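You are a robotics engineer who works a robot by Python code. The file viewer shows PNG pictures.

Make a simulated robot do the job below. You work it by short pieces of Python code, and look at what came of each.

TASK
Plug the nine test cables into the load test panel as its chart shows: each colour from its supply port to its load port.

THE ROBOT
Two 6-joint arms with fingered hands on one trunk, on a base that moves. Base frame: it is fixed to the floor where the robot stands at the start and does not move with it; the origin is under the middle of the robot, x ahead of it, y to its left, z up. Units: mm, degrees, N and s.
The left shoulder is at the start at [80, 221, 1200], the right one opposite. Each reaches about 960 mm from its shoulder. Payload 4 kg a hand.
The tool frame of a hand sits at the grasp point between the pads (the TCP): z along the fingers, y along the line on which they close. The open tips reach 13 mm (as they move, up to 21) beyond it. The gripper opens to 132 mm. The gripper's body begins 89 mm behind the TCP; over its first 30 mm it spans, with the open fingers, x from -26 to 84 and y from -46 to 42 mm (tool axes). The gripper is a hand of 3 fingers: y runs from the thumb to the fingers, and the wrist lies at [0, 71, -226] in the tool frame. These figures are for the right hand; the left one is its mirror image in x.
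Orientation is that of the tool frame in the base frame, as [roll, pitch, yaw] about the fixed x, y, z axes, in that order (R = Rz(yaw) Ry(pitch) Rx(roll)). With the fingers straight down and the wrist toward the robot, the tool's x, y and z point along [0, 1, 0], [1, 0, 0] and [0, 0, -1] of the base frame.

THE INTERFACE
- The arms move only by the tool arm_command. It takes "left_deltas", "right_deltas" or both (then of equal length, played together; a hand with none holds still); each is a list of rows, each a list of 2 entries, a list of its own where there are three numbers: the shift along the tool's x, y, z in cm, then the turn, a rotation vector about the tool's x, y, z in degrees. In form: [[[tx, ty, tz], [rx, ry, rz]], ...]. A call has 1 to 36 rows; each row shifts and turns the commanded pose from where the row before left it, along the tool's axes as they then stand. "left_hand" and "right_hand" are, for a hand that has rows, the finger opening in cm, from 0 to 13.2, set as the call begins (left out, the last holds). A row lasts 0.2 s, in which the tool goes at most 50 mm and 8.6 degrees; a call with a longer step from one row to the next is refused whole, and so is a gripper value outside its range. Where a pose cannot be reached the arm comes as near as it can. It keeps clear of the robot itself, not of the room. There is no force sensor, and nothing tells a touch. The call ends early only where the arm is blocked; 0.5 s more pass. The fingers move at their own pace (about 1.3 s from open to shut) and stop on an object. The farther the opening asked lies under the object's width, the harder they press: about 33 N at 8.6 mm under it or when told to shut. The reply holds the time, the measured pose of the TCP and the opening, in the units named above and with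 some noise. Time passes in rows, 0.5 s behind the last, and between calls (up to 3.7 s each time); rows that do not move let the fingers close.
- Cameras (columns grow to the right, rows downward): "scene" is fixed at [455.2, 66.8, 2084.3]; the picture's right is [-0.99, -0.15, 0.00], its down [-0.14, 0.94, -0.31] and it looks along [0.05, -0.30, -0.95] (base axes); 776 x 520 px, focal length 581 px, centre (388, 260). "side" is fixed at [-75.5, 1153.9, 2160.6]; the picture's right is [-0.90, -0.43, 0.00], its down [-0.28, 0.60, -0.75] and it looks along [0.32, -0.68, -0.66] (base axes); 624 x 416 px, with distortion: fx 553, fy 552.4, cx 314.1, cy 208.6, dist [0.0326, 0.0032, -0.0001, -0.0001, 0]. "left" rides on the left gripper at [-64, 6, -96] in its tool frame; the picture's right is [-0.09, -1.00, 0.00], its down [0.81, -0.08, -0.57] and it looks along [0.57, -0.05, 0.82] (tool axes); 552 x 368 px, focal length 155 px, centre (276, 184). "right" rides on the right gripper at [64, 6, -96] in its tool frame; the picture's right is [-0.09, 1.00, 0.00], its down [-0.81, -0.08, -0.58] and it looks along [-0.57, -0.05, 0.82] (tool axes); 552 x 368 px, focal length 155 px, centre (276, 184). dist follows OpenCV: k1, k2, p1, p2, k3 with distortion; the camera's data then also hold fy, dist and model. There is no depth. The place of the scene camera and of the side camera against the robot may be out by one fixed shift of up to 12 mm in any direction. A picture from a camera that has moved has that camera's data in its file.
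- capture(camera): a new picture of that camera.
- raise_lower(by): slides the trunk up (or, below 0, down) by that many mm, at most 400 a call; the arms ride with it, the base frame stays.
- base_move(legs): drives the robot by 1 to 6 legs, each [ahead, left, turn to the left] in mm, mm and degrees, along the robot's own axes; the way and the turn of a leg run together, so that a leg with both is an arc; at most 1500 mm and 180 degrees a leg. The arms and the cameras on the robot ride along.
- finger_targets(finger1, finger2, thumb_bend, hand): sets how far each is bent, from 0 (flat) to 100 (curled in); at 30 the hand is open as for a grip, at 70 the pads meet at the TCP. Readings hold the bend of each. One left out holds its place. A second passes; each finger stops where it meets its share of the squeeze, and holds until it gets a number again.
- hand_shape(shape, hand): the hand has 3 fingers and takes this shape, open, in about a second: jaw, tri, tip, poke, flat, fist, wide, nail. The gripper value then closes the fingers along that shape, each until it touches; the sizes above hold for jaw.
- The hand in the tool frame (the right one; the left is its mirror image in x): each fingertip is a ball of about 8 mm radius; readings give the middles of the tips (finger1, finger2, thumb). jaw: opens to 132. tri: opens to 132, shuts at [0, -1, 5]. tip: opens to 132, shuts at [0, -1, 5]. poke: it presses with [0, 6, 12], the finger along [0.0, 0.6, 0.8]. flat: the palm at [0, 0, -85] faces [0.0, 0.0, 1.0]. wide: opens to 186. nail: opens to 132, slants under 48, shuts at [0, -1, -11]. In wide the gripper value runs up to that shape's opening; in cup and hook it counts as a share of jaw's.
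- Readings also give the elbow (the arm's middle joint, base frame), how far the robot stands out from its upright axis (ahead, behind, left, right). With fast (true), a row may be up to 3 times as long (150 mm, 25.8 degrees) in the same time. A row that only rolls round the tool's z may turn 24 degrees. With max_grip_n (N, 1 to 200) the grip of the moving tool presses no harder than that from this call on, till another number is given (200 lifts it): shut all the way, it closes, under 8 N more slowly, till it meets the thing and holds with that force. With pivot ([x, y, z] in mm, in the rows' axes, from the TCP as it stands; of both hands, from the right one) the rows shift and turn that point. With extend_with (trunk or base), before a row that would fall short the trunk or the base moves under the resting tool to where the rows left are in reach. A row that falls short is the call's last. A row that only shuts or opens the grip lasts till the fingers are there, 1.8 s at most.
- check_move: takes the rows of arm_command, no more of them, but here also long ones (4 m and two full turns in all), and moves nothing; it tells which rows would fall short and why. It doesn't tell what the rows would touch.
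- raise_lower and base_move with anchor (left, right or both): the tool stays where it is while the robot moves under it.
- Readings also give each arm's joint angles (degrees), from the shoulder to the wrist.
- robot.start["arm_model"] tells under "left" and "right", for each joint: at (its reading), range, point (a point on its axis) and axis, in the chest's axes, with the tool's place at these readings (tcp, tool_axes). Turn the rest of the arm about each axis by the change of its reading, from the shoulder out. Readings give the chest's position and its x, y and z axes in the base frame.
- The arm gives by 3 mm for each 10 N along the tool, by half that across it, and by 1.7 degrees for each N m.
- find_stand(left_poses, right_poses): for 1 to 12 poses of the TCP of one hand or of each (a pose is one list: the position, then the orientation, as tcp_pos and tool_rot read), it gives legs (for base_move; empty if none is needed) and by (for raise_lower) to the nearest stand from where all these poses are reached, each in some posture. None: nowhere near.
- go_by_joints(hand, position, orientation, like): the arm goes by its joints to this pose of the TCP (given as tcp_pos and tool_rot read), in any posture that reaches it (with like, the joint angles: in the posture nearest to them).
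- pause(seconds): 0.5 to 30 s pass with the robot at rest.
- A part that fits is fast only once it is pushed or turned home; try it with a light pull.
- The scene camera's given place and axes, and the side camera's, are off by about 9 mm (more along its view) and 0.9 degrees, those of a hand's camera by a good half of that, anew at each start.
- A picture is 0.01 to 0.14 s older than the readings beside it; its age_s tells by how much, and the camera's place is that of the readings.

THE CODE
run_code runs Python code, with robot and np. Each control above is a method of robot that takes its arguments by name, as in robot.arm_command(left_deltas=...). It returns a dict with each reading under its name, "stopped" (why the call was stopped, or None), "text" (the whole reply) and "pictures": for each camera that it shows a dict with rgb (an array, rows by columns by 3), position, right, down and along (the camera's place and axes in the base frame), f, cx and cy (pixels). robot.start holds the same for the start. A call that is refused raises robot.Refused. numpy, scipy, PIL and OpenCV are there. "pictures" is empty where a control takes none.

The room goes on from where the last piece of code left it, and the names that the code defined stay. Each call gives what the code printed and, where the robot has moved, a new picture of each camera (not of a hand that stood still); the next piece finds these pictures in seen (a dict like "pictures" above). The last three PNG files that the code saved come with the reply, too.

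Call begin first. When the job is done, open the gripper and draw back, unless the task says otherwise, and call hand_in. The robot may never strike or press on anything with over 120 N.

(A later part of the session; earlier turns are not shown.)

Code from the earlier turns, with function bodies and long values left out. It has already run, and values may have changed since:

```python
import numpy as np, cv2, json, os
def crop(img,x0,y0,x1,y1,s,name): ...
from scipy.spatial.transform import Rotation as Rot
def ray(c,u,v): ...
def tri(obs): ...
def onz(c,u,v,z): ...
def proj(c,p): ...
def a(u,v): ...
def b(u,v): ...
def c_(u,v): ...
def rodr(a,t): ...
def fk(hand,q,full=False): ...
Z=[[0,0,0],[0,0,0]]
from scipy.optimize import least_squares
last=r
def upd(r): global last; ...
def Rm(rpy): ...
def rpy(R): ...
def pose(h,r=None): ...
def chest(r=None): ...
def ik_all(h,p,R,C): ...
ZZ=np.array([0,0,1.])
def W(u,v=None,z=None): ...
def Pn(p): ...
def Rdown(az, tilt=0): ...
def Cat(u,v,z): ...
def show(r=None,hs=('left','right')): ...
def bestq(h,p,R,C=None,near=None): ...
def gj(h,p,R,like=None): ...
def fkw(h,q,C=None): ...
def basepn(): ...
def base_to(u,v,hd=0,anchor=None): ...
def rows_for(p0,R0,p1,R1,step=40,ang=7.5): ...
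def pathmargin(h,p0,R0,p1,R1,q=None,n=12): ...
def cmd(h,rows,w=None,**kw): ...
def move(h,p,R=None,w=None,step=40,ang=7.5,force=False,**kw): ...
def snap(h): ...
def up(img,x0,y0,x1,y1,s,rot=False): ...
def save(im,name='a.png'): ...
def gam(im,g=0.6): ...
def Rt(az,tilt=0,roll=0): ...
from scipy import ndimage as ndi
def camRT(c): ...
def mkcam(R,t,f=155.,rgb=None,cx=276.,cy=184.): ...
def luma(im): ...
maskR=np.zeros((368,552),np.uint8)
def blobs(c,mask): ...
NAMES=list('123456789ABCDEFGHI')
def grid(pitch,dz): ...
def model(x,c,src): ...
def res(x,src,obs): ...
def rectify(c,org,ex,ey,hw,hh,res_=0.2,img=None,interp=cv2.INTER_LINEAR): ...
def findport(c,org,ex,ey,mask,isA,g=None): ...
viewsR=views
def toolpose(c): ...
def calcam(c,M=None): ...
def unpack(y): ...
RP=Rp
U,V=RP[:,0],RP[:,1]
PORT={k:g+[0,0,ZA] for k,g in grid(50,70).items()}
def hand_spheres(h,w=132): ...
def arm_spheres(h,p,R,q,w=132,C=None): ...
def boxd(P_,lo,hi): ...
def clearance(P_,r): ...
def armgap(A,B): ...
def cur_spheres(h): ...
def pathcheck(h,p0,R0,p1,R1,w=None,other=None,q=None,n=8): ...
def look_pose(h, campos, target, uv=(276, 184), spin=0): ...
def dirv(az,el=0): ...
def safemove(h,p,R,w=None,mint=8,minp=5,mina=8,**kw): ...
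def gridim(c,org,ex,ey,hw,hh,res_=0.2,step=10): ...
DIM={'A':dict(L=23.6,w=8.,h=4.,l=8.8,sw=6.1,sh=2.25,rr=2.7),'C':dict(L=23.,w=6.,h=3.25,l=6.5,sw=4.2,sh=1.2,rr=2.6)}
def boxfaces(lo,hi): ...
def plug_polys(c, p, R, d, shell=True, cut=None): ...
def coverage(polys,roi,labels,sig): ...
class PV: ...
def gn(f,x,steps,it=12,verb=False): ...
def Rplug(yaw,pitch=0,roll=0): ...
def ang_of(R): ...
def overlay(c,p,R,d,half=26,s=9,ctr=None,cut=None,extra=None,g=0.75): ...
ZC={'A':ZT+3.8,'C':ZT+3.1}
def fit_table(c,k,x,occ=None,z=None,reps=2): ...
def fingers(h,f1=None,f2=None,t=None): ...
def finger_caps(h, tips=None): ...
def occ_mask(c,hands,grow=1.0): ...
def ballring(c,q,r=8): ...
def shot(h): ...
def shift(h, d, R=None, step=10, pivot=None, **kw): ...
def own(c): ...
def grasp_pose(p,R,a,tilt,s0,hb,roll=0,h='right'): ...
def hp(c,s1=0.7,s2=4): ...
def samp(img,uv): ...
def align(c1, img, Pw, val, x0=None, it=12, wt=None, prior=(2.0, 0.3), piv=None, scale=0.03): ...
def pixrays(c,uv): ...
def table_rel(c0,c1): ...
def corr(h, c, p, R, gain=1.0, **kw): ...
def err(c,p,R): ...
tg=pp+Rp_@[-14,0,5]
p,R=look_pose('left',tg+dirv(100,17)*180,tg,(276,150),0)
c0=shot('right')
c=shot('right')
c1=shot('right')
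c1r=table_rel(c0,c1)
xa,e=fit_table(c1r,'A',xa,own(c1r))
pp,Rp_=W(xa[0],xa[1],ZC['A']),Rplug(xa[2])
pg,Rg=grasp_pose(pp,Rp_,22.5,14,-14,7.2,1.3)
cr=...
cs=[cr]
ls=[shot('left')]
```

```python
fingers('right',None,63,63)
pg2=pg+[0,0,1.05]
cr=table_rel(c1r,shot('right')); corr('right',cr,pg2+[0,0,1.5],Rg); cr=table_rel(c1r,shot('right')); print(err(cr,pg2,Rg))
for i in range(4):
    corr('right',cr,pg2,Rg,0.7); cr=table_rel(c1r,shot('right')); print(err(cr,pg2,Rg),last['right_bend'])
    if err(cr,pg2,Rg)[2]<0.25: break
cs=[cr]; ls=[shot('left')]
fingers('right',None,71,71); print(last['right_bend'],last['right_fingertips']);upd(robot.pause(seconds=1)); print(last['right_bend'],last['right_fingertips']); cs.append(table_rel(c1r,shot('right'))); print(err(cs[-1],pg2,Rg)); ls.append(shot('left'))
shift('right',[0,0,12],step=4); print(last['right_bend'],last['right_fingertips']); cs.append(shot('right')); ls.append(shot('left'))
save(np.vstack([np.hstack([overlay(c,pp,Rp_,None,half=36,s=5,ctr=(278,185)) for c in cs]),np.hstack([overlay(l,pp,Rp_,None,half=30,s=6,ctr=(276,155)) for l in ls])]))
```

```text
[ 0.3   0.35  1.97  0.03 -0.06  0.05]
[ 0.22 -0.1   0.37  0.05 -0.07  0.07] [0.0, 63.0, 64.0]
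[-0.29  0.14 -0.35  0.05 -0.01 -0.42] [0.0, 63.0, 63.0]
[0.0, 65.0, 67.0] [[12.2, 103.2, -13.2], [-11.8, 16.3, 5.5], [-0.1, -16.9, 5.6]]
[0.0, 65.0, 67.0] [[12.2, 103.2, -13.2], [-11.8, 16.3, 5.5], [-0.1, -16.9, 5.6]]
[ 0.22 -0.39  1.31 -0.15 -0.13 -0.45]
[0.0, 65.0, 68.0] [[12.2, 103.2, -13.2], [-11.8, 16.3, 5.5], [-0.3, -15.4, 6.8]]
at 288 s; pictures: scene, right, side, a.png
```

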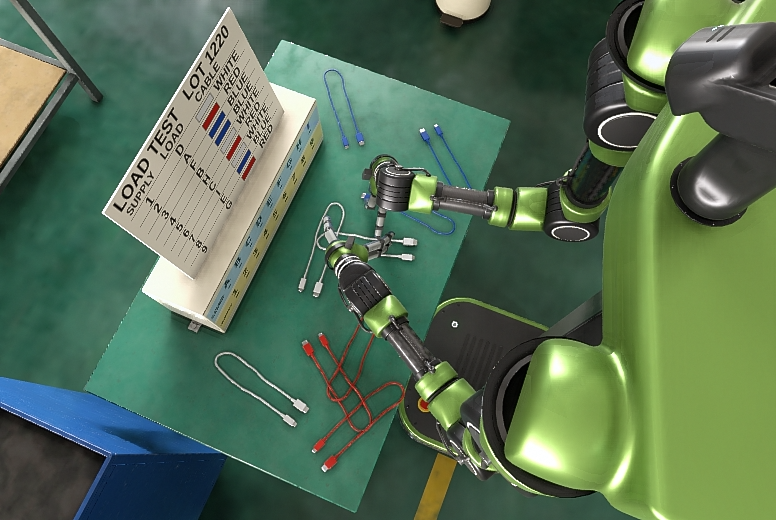

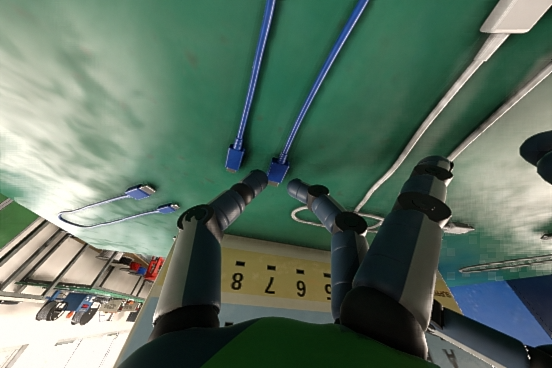

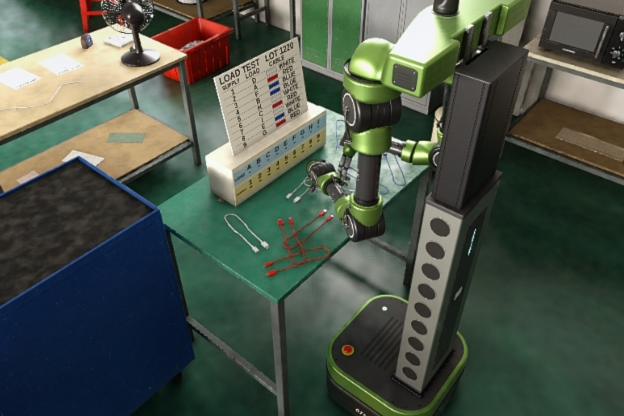

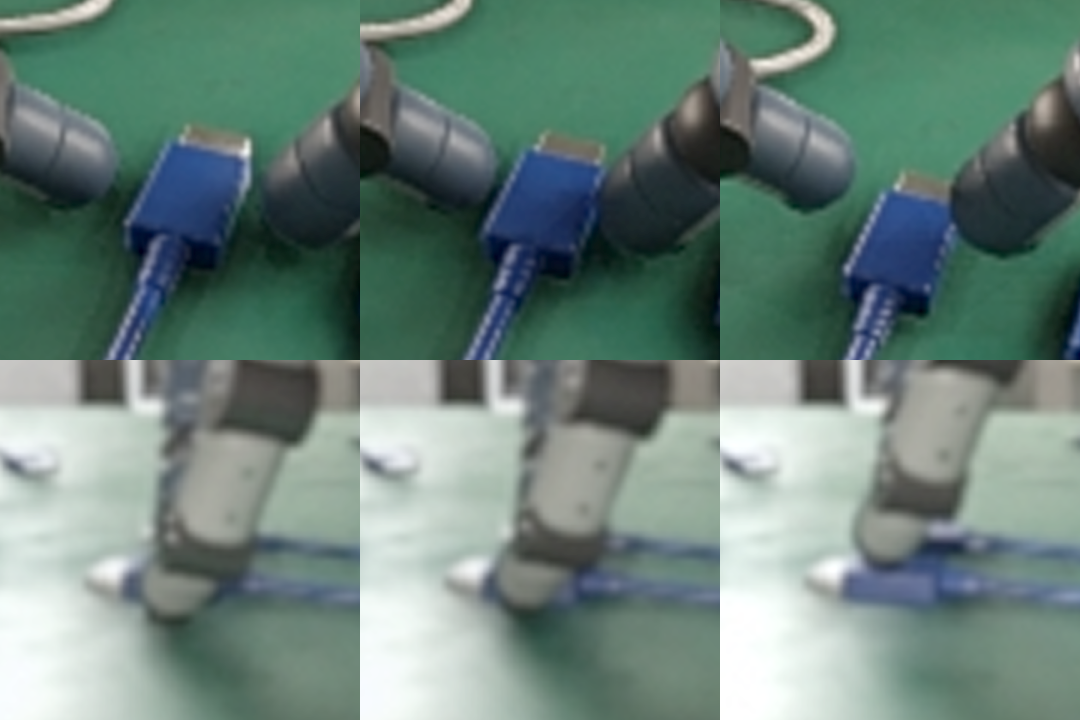

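```python
shift('right',[0,0,12],max_grip_n=30); upd(robot.hand_shape(shape='jaw',hand='right')) if False else None
cmd('right',[Z,Z,Z,Z,Z,Z],w=19); print(last['right_shape'],last['right_fingertips'])
pg,Rg=grasp_pose(pp,Rp_,22,0,-14.5,6.6,-1)
move('right',pg+[0,0,9],Rg,max_grip_n=4)
def touchdown(h,c0,pg,Rg,lift=0.3,verb=True,start=1.6):
    # go down in small steps till the picture stops moving, then ease off
    corr(h,c0,pg+[0,0,start+1],Rg); cr=table_rel(c0,shot(h)); corr(h,cr,pg+[0,0,start],Rg,0.9); cr=table_rel(c0,shot(h)); z=[err(cr,pg,Rg)[2]]; over=0
    for i in range(8):
        shift(h,[0,0,-0.7]); cr=table_rel(c0,shot(h)); z.append(err(cr,pg,Rg)[2])
        over=over+0.7-(z[-2]-z[-1])
        if over>1.0 and z[-2]-z[-1]<0.25: break
    zs=min(z)
    if lift is not None:
        shift(h,[0,0,max(over-0.4,0)+0.2]); cr=table_rel(c0,shot(h)); z.append(err(cr,pg,Rg)[2])
        for i in range(5):
            if z[-1]>zs+lift-0.1: break
            shift(h,[0,0,0.35]); cr=table_rel(c0,shot(h)); z.append(err(cr,pg,Rg)[2])
    if verb: print('touch',np.array(z),err(cr,pg,Rg))
    return cr
c0=shot('right'); xa,e=fit_table(c0,'A',xa,own(c0)); print(xa)
pp,Rp_=W(xa[0],xa[1],ZC['A']),Rplug(xa[2]); pg,Rg=grasp_pose(pp,Rp_,22,0,-14.5,6.6,-1)
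cr=touchdown('right',c0,pg,Rg); cs=[cr]; ls=[shot('left')]
cmd('right',[Z],w=9,max_grip_n=4); print(last['right_grip_width'],last['right_bend'],last['right_fingertips']); cs.append(table_rel(c0,shot('right'))); print(err(cs[-1],pg,Rg)); ls.append(shot('left'))
shift('right',[0,0,12],step=4); print(last['right_grip_width'],last['right_bend'],last['right_fingertips']); cs.append(shot('right')); ls.append(shot('left'))
save(np.vstack([np.hstack([overlay(c,pp,Rp_,None,half=36,s=5,ctr=(278,185)) for c in cs]),np.hstack([overlay(l,pp,Rp_,None,half=30,s=6,ctr=(276,155)) for l in ls])]))
```

```text
jaw [[11.8, 17.6, 6.5], [-11.8, 17.2, 4.7], [0.8, -18.6, 3.9]]
[-159.22 -142.9     0.3 ]
touch [1.88 1.21 1.01 0.47 0.33 0.1  0.32 0.55] [ 0.11 -0.56  0.55  0.13  0.17 -0.26]
11.4 [67.0, 67.0, 66.0] [[12.4, 12.0, 5.3], [-12.0, 13.8, 5.3], [0.3, -14.1, 3.8]]
[ 0.24 -0.39  0.76  0.09  0.14 -0.26]
10.3 [68.0, 68.0, 67.0] [[12.4, 12.0, 5.3], [-12.1, 11.8, 5.0], [0.4, -12.9, 3.8]]
at 301 s; pictures: scene, right, side, a.png
```

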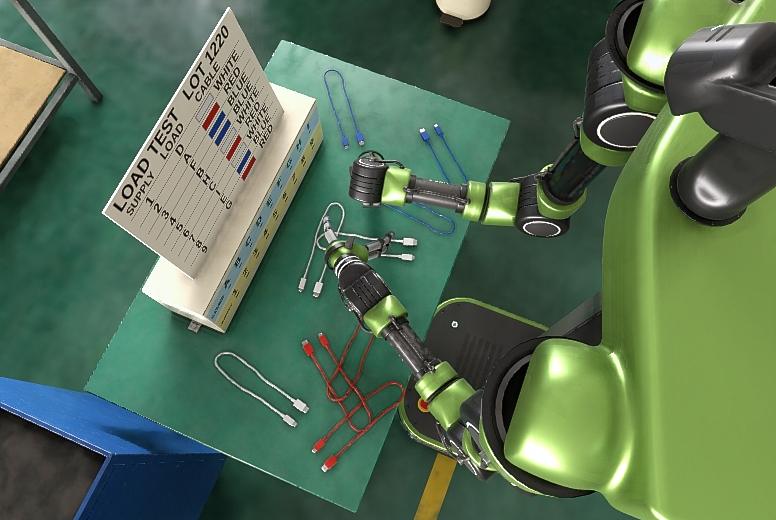

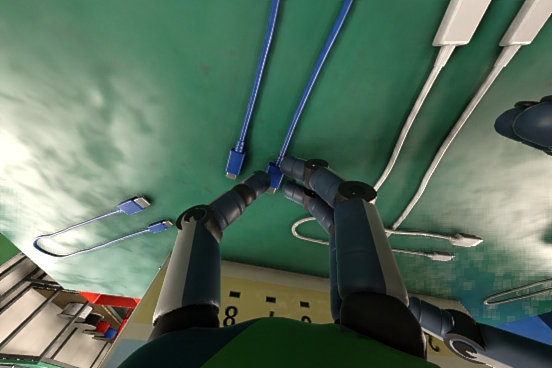

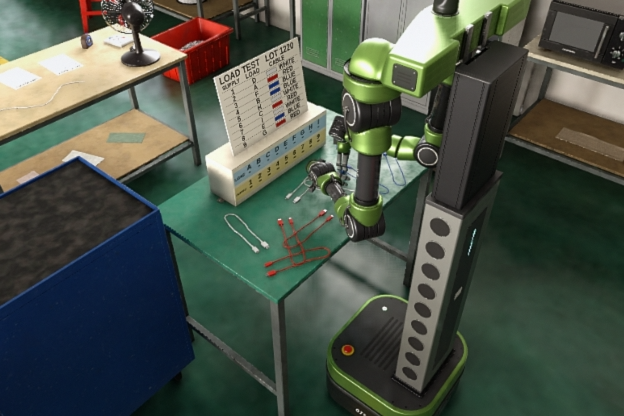

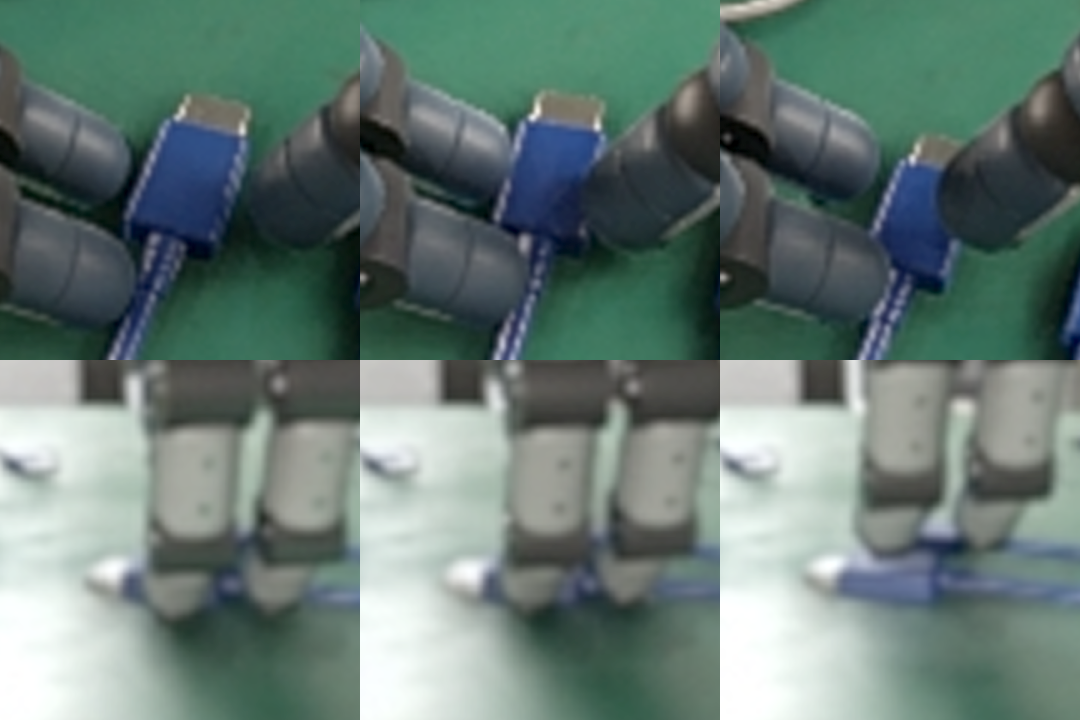

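```python
shift('right',[0,0,15],max_grip_n=30); upd(robot.hand_shape(shape='nail',hand='right')); cmd('right',[Z],w=24); print(last['right_fingertips'])
def nail_pose(p,R,a,s0,roll=0,tilt=0,h='right',zc=810.6):
    pg,Rg=grasp_pose(p,R,a,tilt,s0,0,roll,h); pg=pg+Rg@[0,0,4.5+11.5]
    sg=1 if h=='right' else -1
    pg[2]+=zc-min((pg+Rg@t)[2] for t in [(12,18,-11),(-12,18,-11),(0,-18,-12.5)])
    return pg,Rg
pg,Rg=nail_pose(pp,Rp_,20,-14,-2.5); move('right',pg+[0,0,14],Rg)
c0=shot('right'); xa,e=fit_table(c0,'A',xa,own(c0),reps=3); print(xa,e)
pp,Rp_=W(xa[0],xa[1],ZC['A']),Rplug(xa[2]); pg,Rg=nail_pose(pp,Rp_,20,-14,-2.5)
cr=touchdown('right',c0,pg,Rg,lift=0.1); cs=[cr]; ls=[shot('left')]
cmd('right',[Z],w=0,max_grip_n=5); print(last['right_grip_width'],last['right_bend'],last['right_fingertips']); cs.append(table_rel(c0,shot('right'))); print(err(cs[-1],pg,Rg)); ls.append(shot('left'))
shift('right',[0,0,16],step=8); print(last['right_grip_width'],last['right_bend'],last['right_fingertips']); cs.append(shot('right')); ls.append(shot('left'))
def strip(cs,ls): save(np.vstack([np.hstack([overlay(c,pp,Rp_,None,half=36,s=5,ctr=(278,185)) for c in cs]),np.hstack([overlay(l,pp,Rp_,None,half=30,s=6,ctr=(276,155)) for l in ls])]))
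strip(cs,ls)
```

```text
[[12.0, 19.8, -11.3], [-12.4, 18.7, -10.5], [0.5, -20.8, -11.3]]
[-157.89 -146.02   -1.38] 0.7872365216511733
touch [ 1.66  1.05 -0.03 -0.53 -1.14 -1.75 -2.78 -3.18 -3.18 -3.13] [-0.25  0.42 -3.13  0.09 -0.19  0.04]
9.6 [72.0, 72.0, 53.0] [[11.6, 11.8, -10.5], [-12.5, 12.5, -10.8], [-0.3, -15.4, -12.5]]
[-0.26 -0.22 -2.84  0.1  -0.26  0.01]
10.4 [73.0, 72.0, 53.0] [[12.8, 12.4, -10.8], [-11.4, 12.9, -11.1], [-0.7, -14.1, -12.8]]
at 315 s; pictures: scene, right, side, a.png
```

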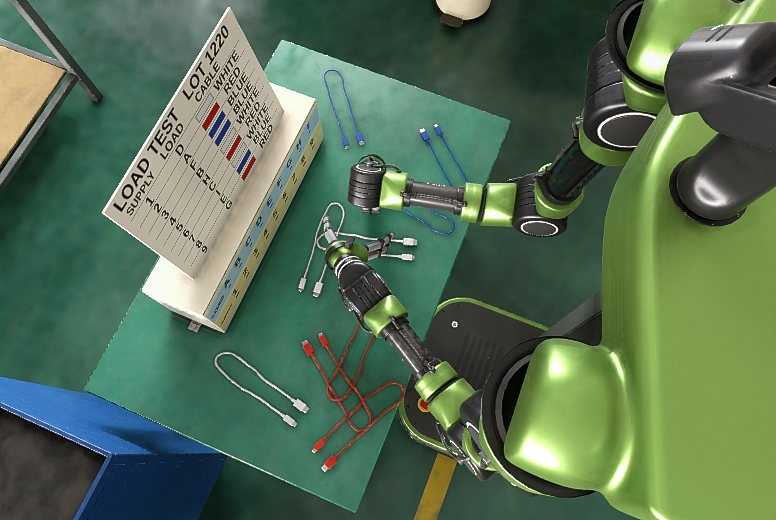

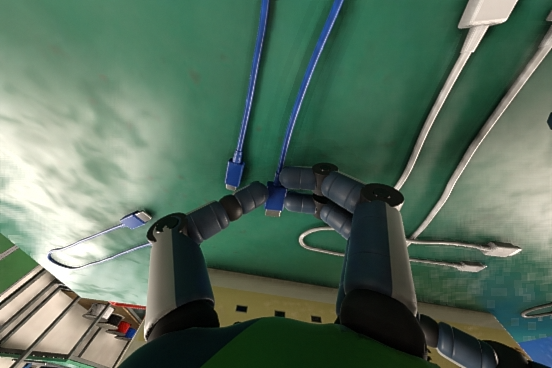

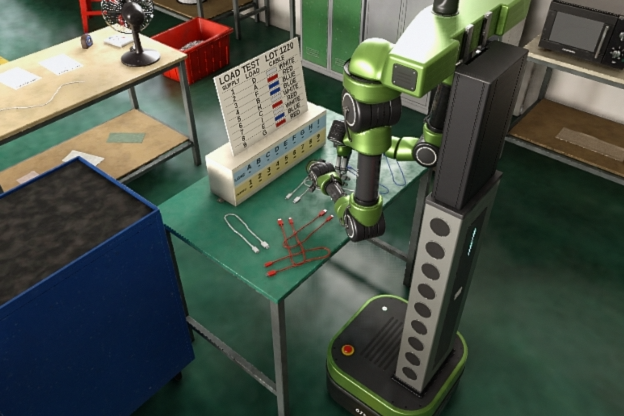

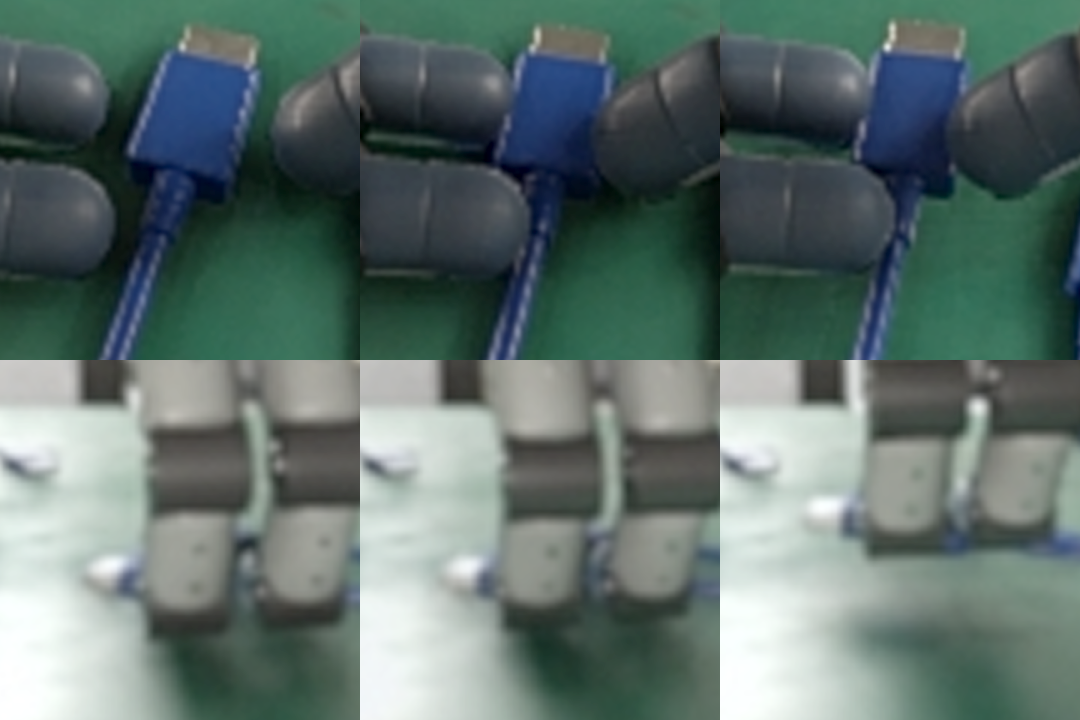

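```python
print('pg',Pn(pg),'c0',Pn(c0['tp']),[Pn(c['tp']) for c in cs])
print([ (Pn(cs[1]['tp']+cs[1]['tR']@t)) for t in cs[1]['tips']])
def fit6(cams,k,p,R,prior=(3.,8.),reps=2,cut=None,occs=None,band=3.0):
    d=DIM[k]; x=np.zeros(6); Pz=lambda x:(p+R@x[:3]+R@[-10,0,0]-R@Rot.from_rotvec(np.radians(x[3:])).as_matrix()@[-10,0,0],R@Rot.from_rotvec(np.radians(x[3:])).as_matrix())
    pr=np.repeat(prior,3) if len(prior)==2 else np.array(prior)
    for rep in range(reps):
        fine=rep==reps-1
        vs=[PV(c,*Pz(x),d,o,band=band if fine else band+2,cut=cut) for c,o in zip(cams,occs)]
        x,r,H=gn(lambda x:np.concatenate([v.res(*Pz(x),d) for v in vs]+[4*x/pr]),x,[.2]*3+[.8]*3 if fine else [.5]*3+[2]*3)
    return (*Pz(x),x,np.std(r))
cr,cl=cs[-1],ls[-1]; H_=[('right',cr['tp'],cr['tR'],cr['tips'])]
p_,R_,x_,e=fit6([cr,cl],'A',pp+[0,0,16],Rp_,occs=[occ_mask(cr,H_),occ_mask(cl,H_)]); print(x_,e,ang_of(R_),'balls in plug',[R_.T@(cr['tp']+cr['tR']@t-p_) for t in cr['tips']])
save(np.hstack([overlay(cr,p_,R_,DIM['A'],half=30,s=8),overlay(cl,p_,R_,DIM['A'],half=30,s=8,extra=[ballring(cl,cr['tp']+cr['tR']@t) for t in cr['tips']])]))
```

```text
pg [-177.2  -149.24  800.53] c0 [-177.71 -146.75  814.53] [array([-177.45, -148.81,  797.4 ]), array([-177.46, -149.45,  797.69]), array([-178.59, -149.16,  812.72])]
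[array([-192.26, -141.54,  807.82]), array([-169.65, -133.18,  807.85]), array([-172.3 , -163.41,  810.81])]
[-0.82  0.34  0.31 -3.4   5.47  6.6 ] 0.8335501786062726 [ 5.08 -5.65 -3.09] balls in plug [array([-35.69,   6.54,   0.94]), array([-12.4 ,  12.6 ,   3.56]), array([-16.69, -16.16,   4.39])]
at 315 s; pictures: a.png
```

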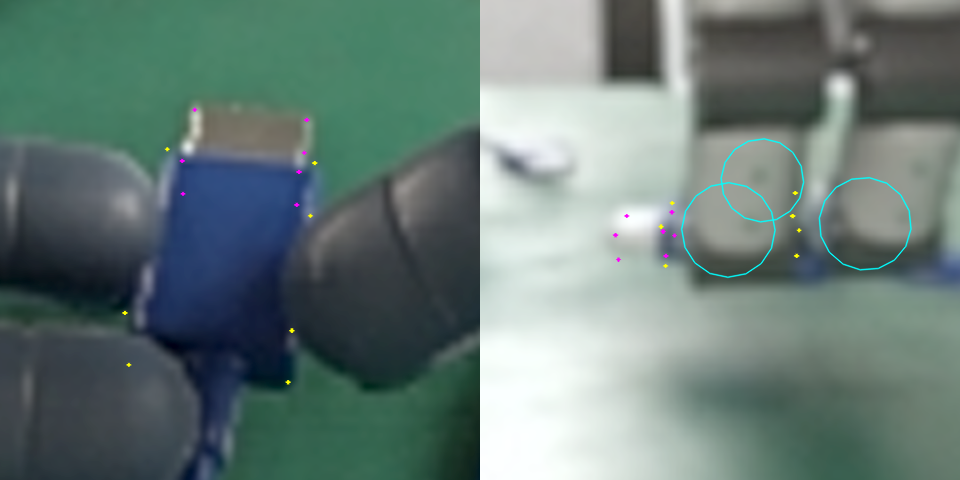

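```python
shift('right',[0,0,28],step=8)
tg=W(-152,-147,880)
p,R=look_pose('left',tg+dirv(90,3)*195,tg,(276,215),0); print(pathcheck('left',*pose('left'),p,R)); safemove('left',p,R)
cr=shot('right'); cl=shot('left'); print(Pn(cr['tp']),last['right_grip_width'],cr['tips'].ravel(),Pn(cl['position']))
o=cr['tp']+[0,0,60]
save(np.hstack([gridim(cl,o,-U,-ZZ,70,90,0.3),cv2.resize(overlay(cr,pp,Rp_,None,half=36,s=5,ctr=(278,185)),(601,601))]))
```

```text
({'joint': 21, 'table': 34, 'panel': 68, 'arm': 29}, array([ -30.6 ,    3.23,    0.  ,   84.36,   17.25,  -32.44, -150.71]))
[-178.67 -149.66  841.39] 10.3 [ 12.8  12.4 -10.8 -11.4  12.9 -11.1  -0.7 -14.1 -12.8] [-152.24   48.69  889.84]
at 317 s; pictures: scene, right, left, side, a.png
```

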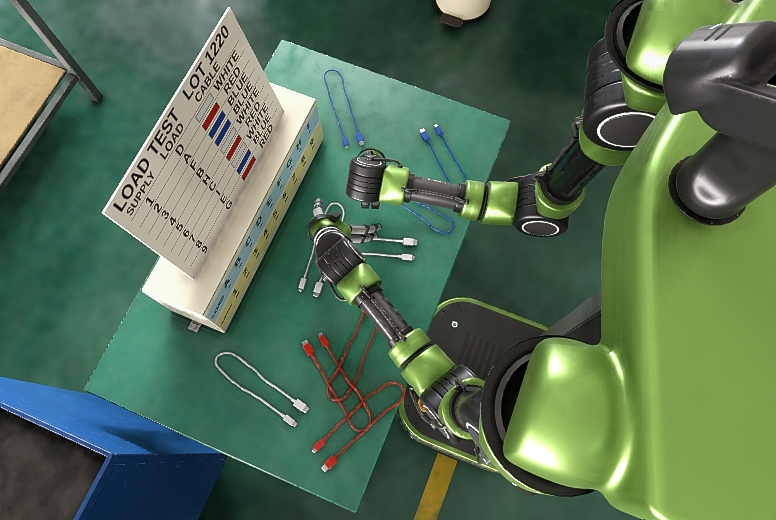

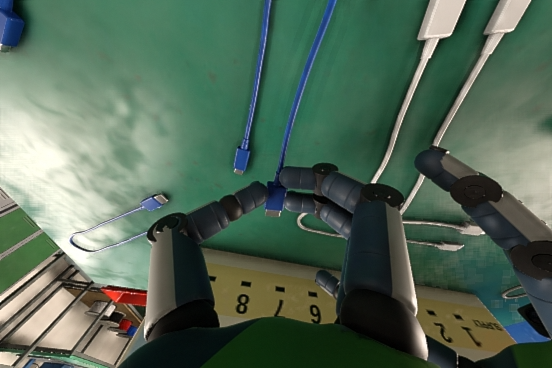

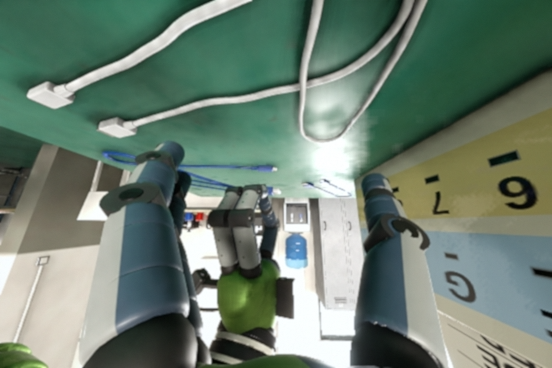

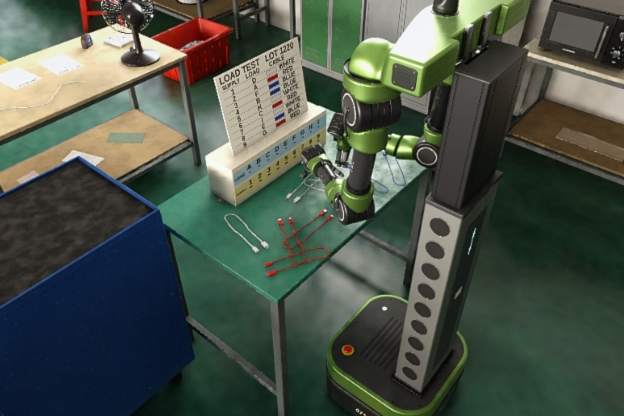

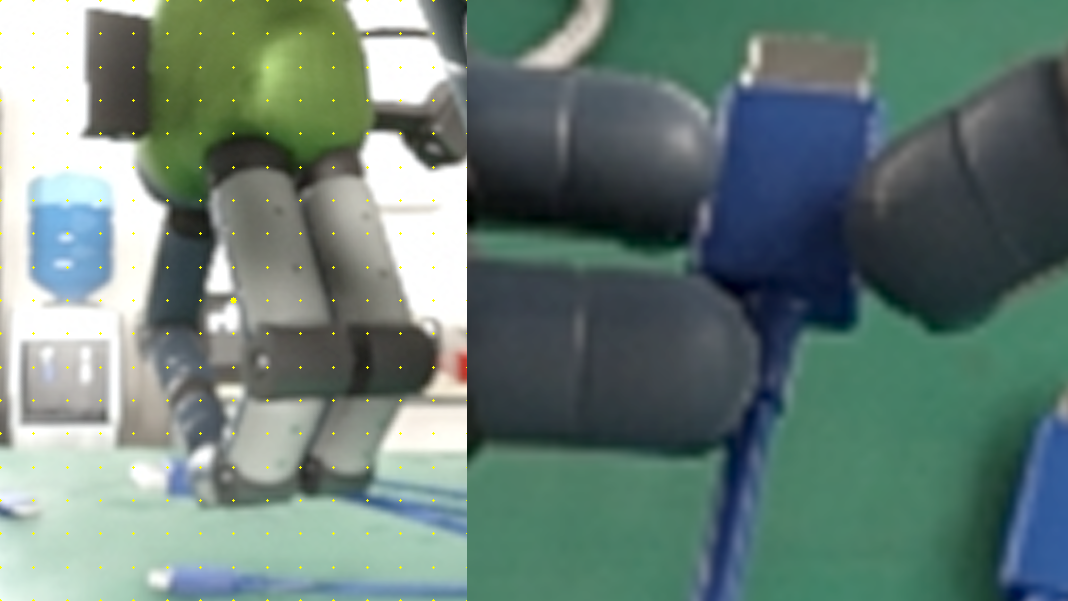

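```python
TR=0.4; TV0,TV1,TZ0,TZ1=310.,-260.,975.,795.
tv=np.arange(TV0,TV1-1e-6,-TR); tz=np.arange(TZ0,TZ1-1e-6,-TR); TVV,TZZ=np.meshgrid(tv,tz); TPW=W(np.stack([0*TVV,TVV,TZZ],-1))
def pnp(c,mask):
    cc=c; g=luma(c['rgb']).astype(np.float32); ks=[];uv=[]
    for k in NAMES:
        f=findport(cc,W(PORT[k]),-V,-ZZ,mask,k.isdigit(),g)
        if f: ks.append(W(PORT[k])); uv.append(f[0])
    ks=np.array(ks);uv=np.array(uv); R,t=camRT(c)
    def cam(x):
        dR=Rot.from_rotvec(np.radians(x[3:])).as_matrix(); return mkcam(dR@R,c['tp']+dR@(t-c['tp'])+x[:3],rgb=c['rgb'])
    s=least_squares(lambda x:np.r_[((proj(cam(x),ks)-uv)/0.08).ravel(),x/np.repeat([.6,.1],3)],np.zeros(6),loss='soft_l1',f_scale=2)
    d=dict(c); d.update(cam(s.x)); return d,len(ks)
acc=np.zeros(TVV.shape+(3,)); wacc=np.zeros(TVV.shape); VR=[]
for c in viewsR:
    cc,n=pnp(calcam(c),maskR); VR.append(cc)
    uv=proj(cc,TPW).astype(np.float32); dep=(TPW-cc['position'])@cc['along']
    ok=cv2.remap((1-ndi.binary_dilation(maskR,iterations=3)).astype(np.float32),uv[...,0],uv[...,1],cv2.INTER_LINEAR,borderValue=0)>0.99; ok&=dep>20
    rv_=np.linalg.norm(np.gradient(uv,axis=1),axis=-1)/TR; rz_=np.linalg.norm(np.gradient(uv,axis=0),axis=-1)/TR
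    im=cv2.remap(c['rgb'],uv[...,0],uv[...,1],cv2.INTER_CUBIC).astype(float)
    w=np.minimum(np.minimum(rv_,rz_),2.0)**4*np.clip(ndi.distance_transform_edt(ok)/25,0,1)
    ref=ok&(TZZ>832)&(TZZ<875)&(TVV<250)&(TVV>-225); gain=np.median(luma(im)[ref]) if ref.sum()>100 else 90
    acc+=w[...,None]*im*(110/gain); wacc+=w
TEX=(acc/np.maximum(wacc,1e-9)[...,None]).astype(np.float32); TOK=wacc>0.05
im=TEX.copy(); 
for k,p in PORT.items(): cv2.circle(im,(int(round((TV0-p[1])/TR)),int(round((TZ0-p[2])/TR))),1,(255,0,0),-1)
save(gam(im,0.8))
```

```text
at 317 s; pictures: a.png
```

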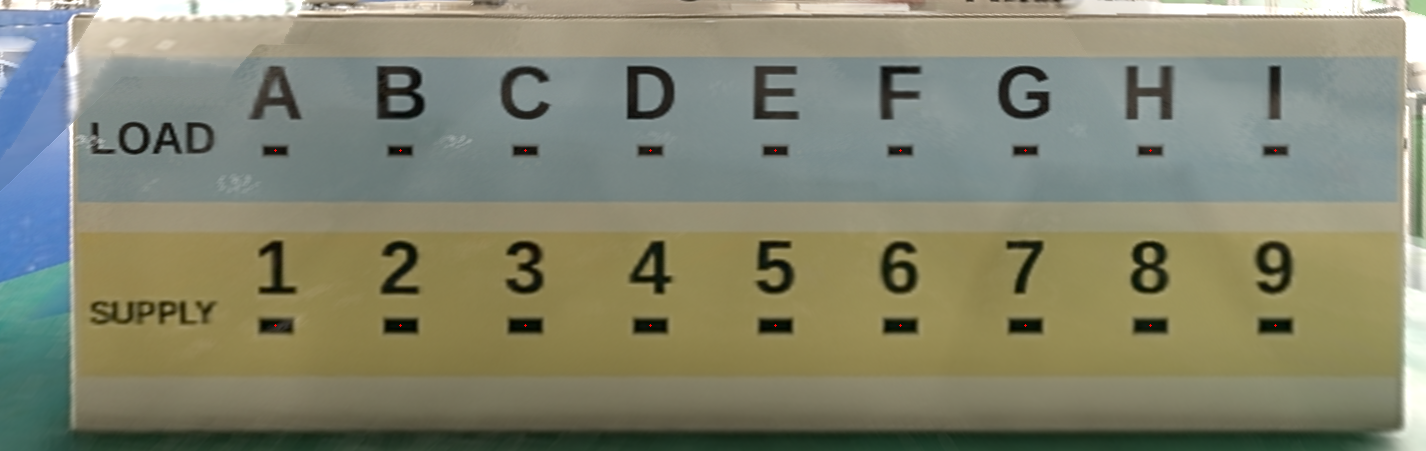

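```python
TEXL=luma(TEX).astype(np.float32)
YY,XX=np.mgrid[0:368,0:552]
def render_panel(c,tex=None,ss=2):
    tex=TEXL if tex is None else tex
    xs=(np.arange(552*ss)+.5)/ss-.5; ys=(np.arange(368*ss)+.5)/ss-.5; X,Y=np.meshgrid(xs,ys); R,t=camRT(c)
    d=np.stack([(X-276)/155,(Y-184)/155,np.ones_like(X)],-1)@(RP.T@R).T; o=Pn(t); s=-o[0]/np.maximum(d[...,0],1e-3); v=o[1]+s*d[...,1]; z=o[2]+s*d[...,2]
    im=cv2.remap(tex,((TV0-v)/TR).astype(np.float32),((TZ0-z)/TR).astype(np.float32),cv2.INTER_LINEAR,borderMode=cv2.BORDER_REPLICATE)
    f=lambda a:cv2.resize(a.astype(np.float32),(552,368),interpolation=cv2.INTER_AREA)
    ok=f((d[...,0]>0.02)&(v<277)&(v>-247)&(z>808)&(z<963))>0.99
    return f(im),f(np.clip(v,-999,999)),f(np.clip(z,0,2000)),ok
PALM=np.zeros((368,552),np.uint8); PALM[305:]=1
PALML=np.zeros((368,552),np.uint8); PALML[345:]=1
def nhp(g,m,s1,s2):
    g=np.log(g+25).astype(np.float32); m=m.astype(np.float32); B=lambda a,s:cv2.GaussianBlur(a,(0,0),s)
    return B(g,s1)-B(g*m,s2)/np.maximum(B(m,s2),1e-3)
INS={}
def panel_loc(c,extra=None,verb=False,prior=(1.5,0.25)):
    h=c['hand']; oc=(occ_mask(c,[(h,c['tp'],c['tR'],c['tips'])],grow=3)|(PALM if h=='right' else PALML))>0
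    if extra is not None: oc|=extra>0
    m_=np.zeros((368,552),np.uint8)
    for k in INS:
        q=W(PORT[k]+np.array([[u,v,z] for u in(0,-40) for v in(-9,9) for z in(-5,5)]))
        if ((q-c['position'])@c['along']).min()>10: cv2.fillConvexPoly(m_,cv2.convexHull(np.round(proj(c,q)).astype(np.int32)),1)
    oc|=ndi.binary_dilation(m_>0,iterations=2)
    g=luma(c['rgb']); cc=c; x=None; ex=0 if h=='right' else 0.8
    for s1 in (1.5,0.7,0.6):
        im,v,z,ok=render_panel(cc,TEX); m=ok&~oc; m[:3]=0;m[-3:]=0;m[:,:3]=0;m[:,-3:]=0
        if x is not None:
            # leave out what has the wrong colour (cables)
            a=cv2.GaussianBlur(c['rgb'].astype(np.float32),(0,0),1)+15; b=cv2.GaussianBlur(im,(0,0),1.2)+15; lr=np.log(a/b); mf=m.astype(np.float32)[...,None]
            lr=lr-cv2.GaussianBlur(lr*mf,(0,0),15)/np.maximum(cv2.GaussianBlur(mf,(0,0),15)[...,None],1e-3)
            bad=(np.abs(lr[...,0]-lr[...,2])>0.3)|(np.abs(lr[...,0]-lr[...,1])>0.3)|(lr.mean(-1)>0.45)
            m&=~ndi.binary_dilation(bad&m,iterations=2)
        T=nhp(luma(im),m,np.hypot(s1,ex),4); I=nhp(g,m,np.hypot(s1,0.4) if h=='right' else s1,4)
        sel=ndi.binary_erosion(m,iterations=2)&(np.hypot(*np.gradient(T))>0.01)
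        if sel.sum()<60: print('panel_loc: too few points'); return c
        a=np.clip((I[sel]*T[sel]).sum()/(T[sel]**2).sum(),0.7,1.4) if x is not None else 1
        Pw=W(np.c_[np.zeros(sel.sum()),v[sel],z[sel]])
        cc=align(c,I,Pw,T[sel]*a,x0=x,prior=prior,scale=0.06 if s1>1 else 0.04); x=cc['dx']
    cc['n']=int(sel.sum())
    if verb: print(h,'loc',x[:3]@RP,x[3:],'sd',cc['sd'],cc['n'],round(cc['rms'],3))
    return cc
for i in (0,5,10,13):
    c=calcam(viewsR[i]); c['tips']=np.array([[12,74,5],[-12,74,5],[0,-75,4.]]); cc=panel_loc(c,verb=True); print((cc['position']-VR[i]['position'])@RP)
cgrasp=panel_loc(cs[1],verb=True); c0p=panel_loc(c0,verb=True); crp=panel_loc(cr,verb=True)
print([Pn(cgrasp['tp']+cgrasp['tR']@t) for t in cs[1]['tips']])
```

```text
right loc [ 0.03 -0.2   0.07] [-0.03 -0.17  0.04] sd [0.04 0.03 0.04 0.01 0.04 0.01] 12732 0.01
[-0.47  0.35 -0.49]
right loc [ 0.13  0.13 -0.24] [-0.06 -0.05  0.01] sd [0.02 0.02 0.04 0.01 0.04 0.01] 15829 0.011
[-0.04  0.2  -0.22]
right loc [-0.18  0.08 -0.18] [0.03 0.07 0.01] sd [0.08 0.05 0.13 0.02 0.05 0.02] 13739 0.01
[-0.06 -0.17  0.22]
right loc [-0.44 -0.29 -0.08] [-0.   -0.04 -0.  ] sd [0.06 0.03 0.07 0.01 0.04 0.02] 14354 0.011
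[ 0.05 -0.22 -0.  ]
right loc [ 0.07 -0.02  0.25] [-0.   -0.02 -0.  ] sd [1.43 1.4  0.83 0.23 0.23 0.24] 295 0.005
right loc [ 0.08 -0.22  0.62] [-0.01 -0.05 -0.02] sd [1.29 0.76 0.74 0.2  0.22 0.22] 666 0.005
right loc [ 0.57  0.43 -0.16] [-0.07  0.06 -0.04] sd [0.36 0.61 0.65 0.1  0.21 0.19] 2069 0.008
[array([-192.2 , -141.56,  808.06]), array([-169.58, -133.2 ,  808.1 ]), array([-172.24, -163.43,  811.06])]
at 317 s; pictures: none, as the robot has not moved
```

```python
def inhand(c,p,R): return c['tR'].T@(p-c['tp']),c['tR'].T@R
def inworld(c,ih): return c['tp']+c['tR']@ih[0],c['tR']@ih[1]
def tool_for(p,R,ih): Rt_=R@ih[1].T; return p-Rt_@ih[0],Rt_
def track(c,k,ih,prior=(0.35,1.5,1.5,4,4,6),cut=None,reps=2):
    p,R=inworld(c,ih); p2,R2,x,e=fit6([c],k,p,R,prior=prior,occs=[own(c)],cut=cut,reps=reps); return inhand(c,p2,R2),x,e
def tip(k,p,R): return p+R@[DIM[k]['l'],0,0]
xg,e=fit_table(cs[1],'A',xa,own(cs[1])); print(xg,e)
IH0=inhand(cs[1],W(xg[0],xg[1],ZC['A']),Rplug(xg[2]))
for c in (cs[1],cs[2],cr):
    ih,x,e=track(c,'A',IH0); p_,R_=inworld(c,ih); print(x,round(e,2),'tip in hand',tip('A',*ih),ang_of(R_))
IH=ih
print('balls',[IH[1].T@(t-IH[0]) for t in cr['tips']])
def front_extent(h,p,R):
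    s=1 if h=='right' else -1
    pts=[((0,-56,-48),11),((-12*s,56,-45),11),((-12*s,36,-14),10),((-12*s,13,-11),8),((0,-35,-95),17),((-8*s,0,-110),21),((-25*s,-62,-127),0),((-25*s,-62,-170),0),((0,10,-165),38),((0,71,-226),58)]
    return [(np.round(Pn(p+R@q)[[0,2]]+[r,0])).tolist() for q,r in pts]
k='A';port='8'
def plug_at(k,port,gap,pitch=0,dv=0,dz=0,yaw=0):
    R=Rplug(yaw,pitch); return W(PORT[port]+[-gap,dv,dz])-R@[DIM[k]['l'],0,0],R
pt,Rt_=tool_for(*plug_at('A','8',-8.6,3),IH); print(front_extent('right',pt,Rt_))
safemove('left',pose('left')[0]+V*120+[0,0,40]-U*40,pose('left')[1])
pt,Rt_=tool_for(*plug_at('A','8',25,3),IH); move('right',pt,Rt_,step=15)
c=panel_loc(shot('right'),verb=True); ih,x,e=track(c,'A',IH0); print(x,e,'tip in hand',tip('A',*ih),Pn(tip('A',*inworld(c,ih)))-PORT['8'],ang_of(inworld(c,ih)[1]),last['right_grip_width'])
def portrect(port):
    w,h=(6.85,3.0) if port.isdigit() else (5,2.0); return W(PORT[port]+np.array([[0,w,h],[0,-w,h],[0,-w,-h],[0,w,-h]]))
save(overlay(c,*inworld(c,ih),DIM['A'],half=40,s=8,extra=[portrect('8')]))
```

```text
[-157.4  -144.5    -7.39] 0.8249619537850357
[ 0.03  0.01  0.43 -5.86  5.7   0.24] 0.77 tip in hand [-28.22  -5.66  -4.75] [-7.45 -5.71 -5.87]
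[ 0.04  0.46  0.69 -6.51  5.57  2.04] 0.83 tip in hand [-28.67  -4.74  -5.06] [-5.56 -5.9  -6.21]
[ 0.07  0.63  0.76 -5.99  5.39  1.76] 0.91 tip in hand [-28.74  -4.69  -5.19] [-5.85 -5.63 -5.8 ]
balls [array([-36.63,  -1.58,   0.85]), array([-14.93,   8.66,   4.04]), array([-13.75, -20.41,   4.08])]
[[8.0, 883.0], [-26.0, 881.0], [-14.0, 850.0], [-7.0, 848.0], [-2.0, 929.0], [-7.0, 945.0], [10.0, 965.0], [3.0, 1007.0], [-10.0, 998.0], [-24.0, 1057.0]]
right loc [0.81 0.56 0.17] [-0.08 -0.15 -0.03] sd [0.12 0.03 0.1  0.03 0.1  0.02] 7499 0.012
[ 0.06 -2.08  0.37 -4.91  3.47 11.34] 0.5619691856688959 tip in hand [-28.64  -4.18  -5.33] [-24.09  -0.45  -0.63] [9.32 5.61 0.09] 10.3
at 321 s; pictures: scene, right, left, side, a.png
```

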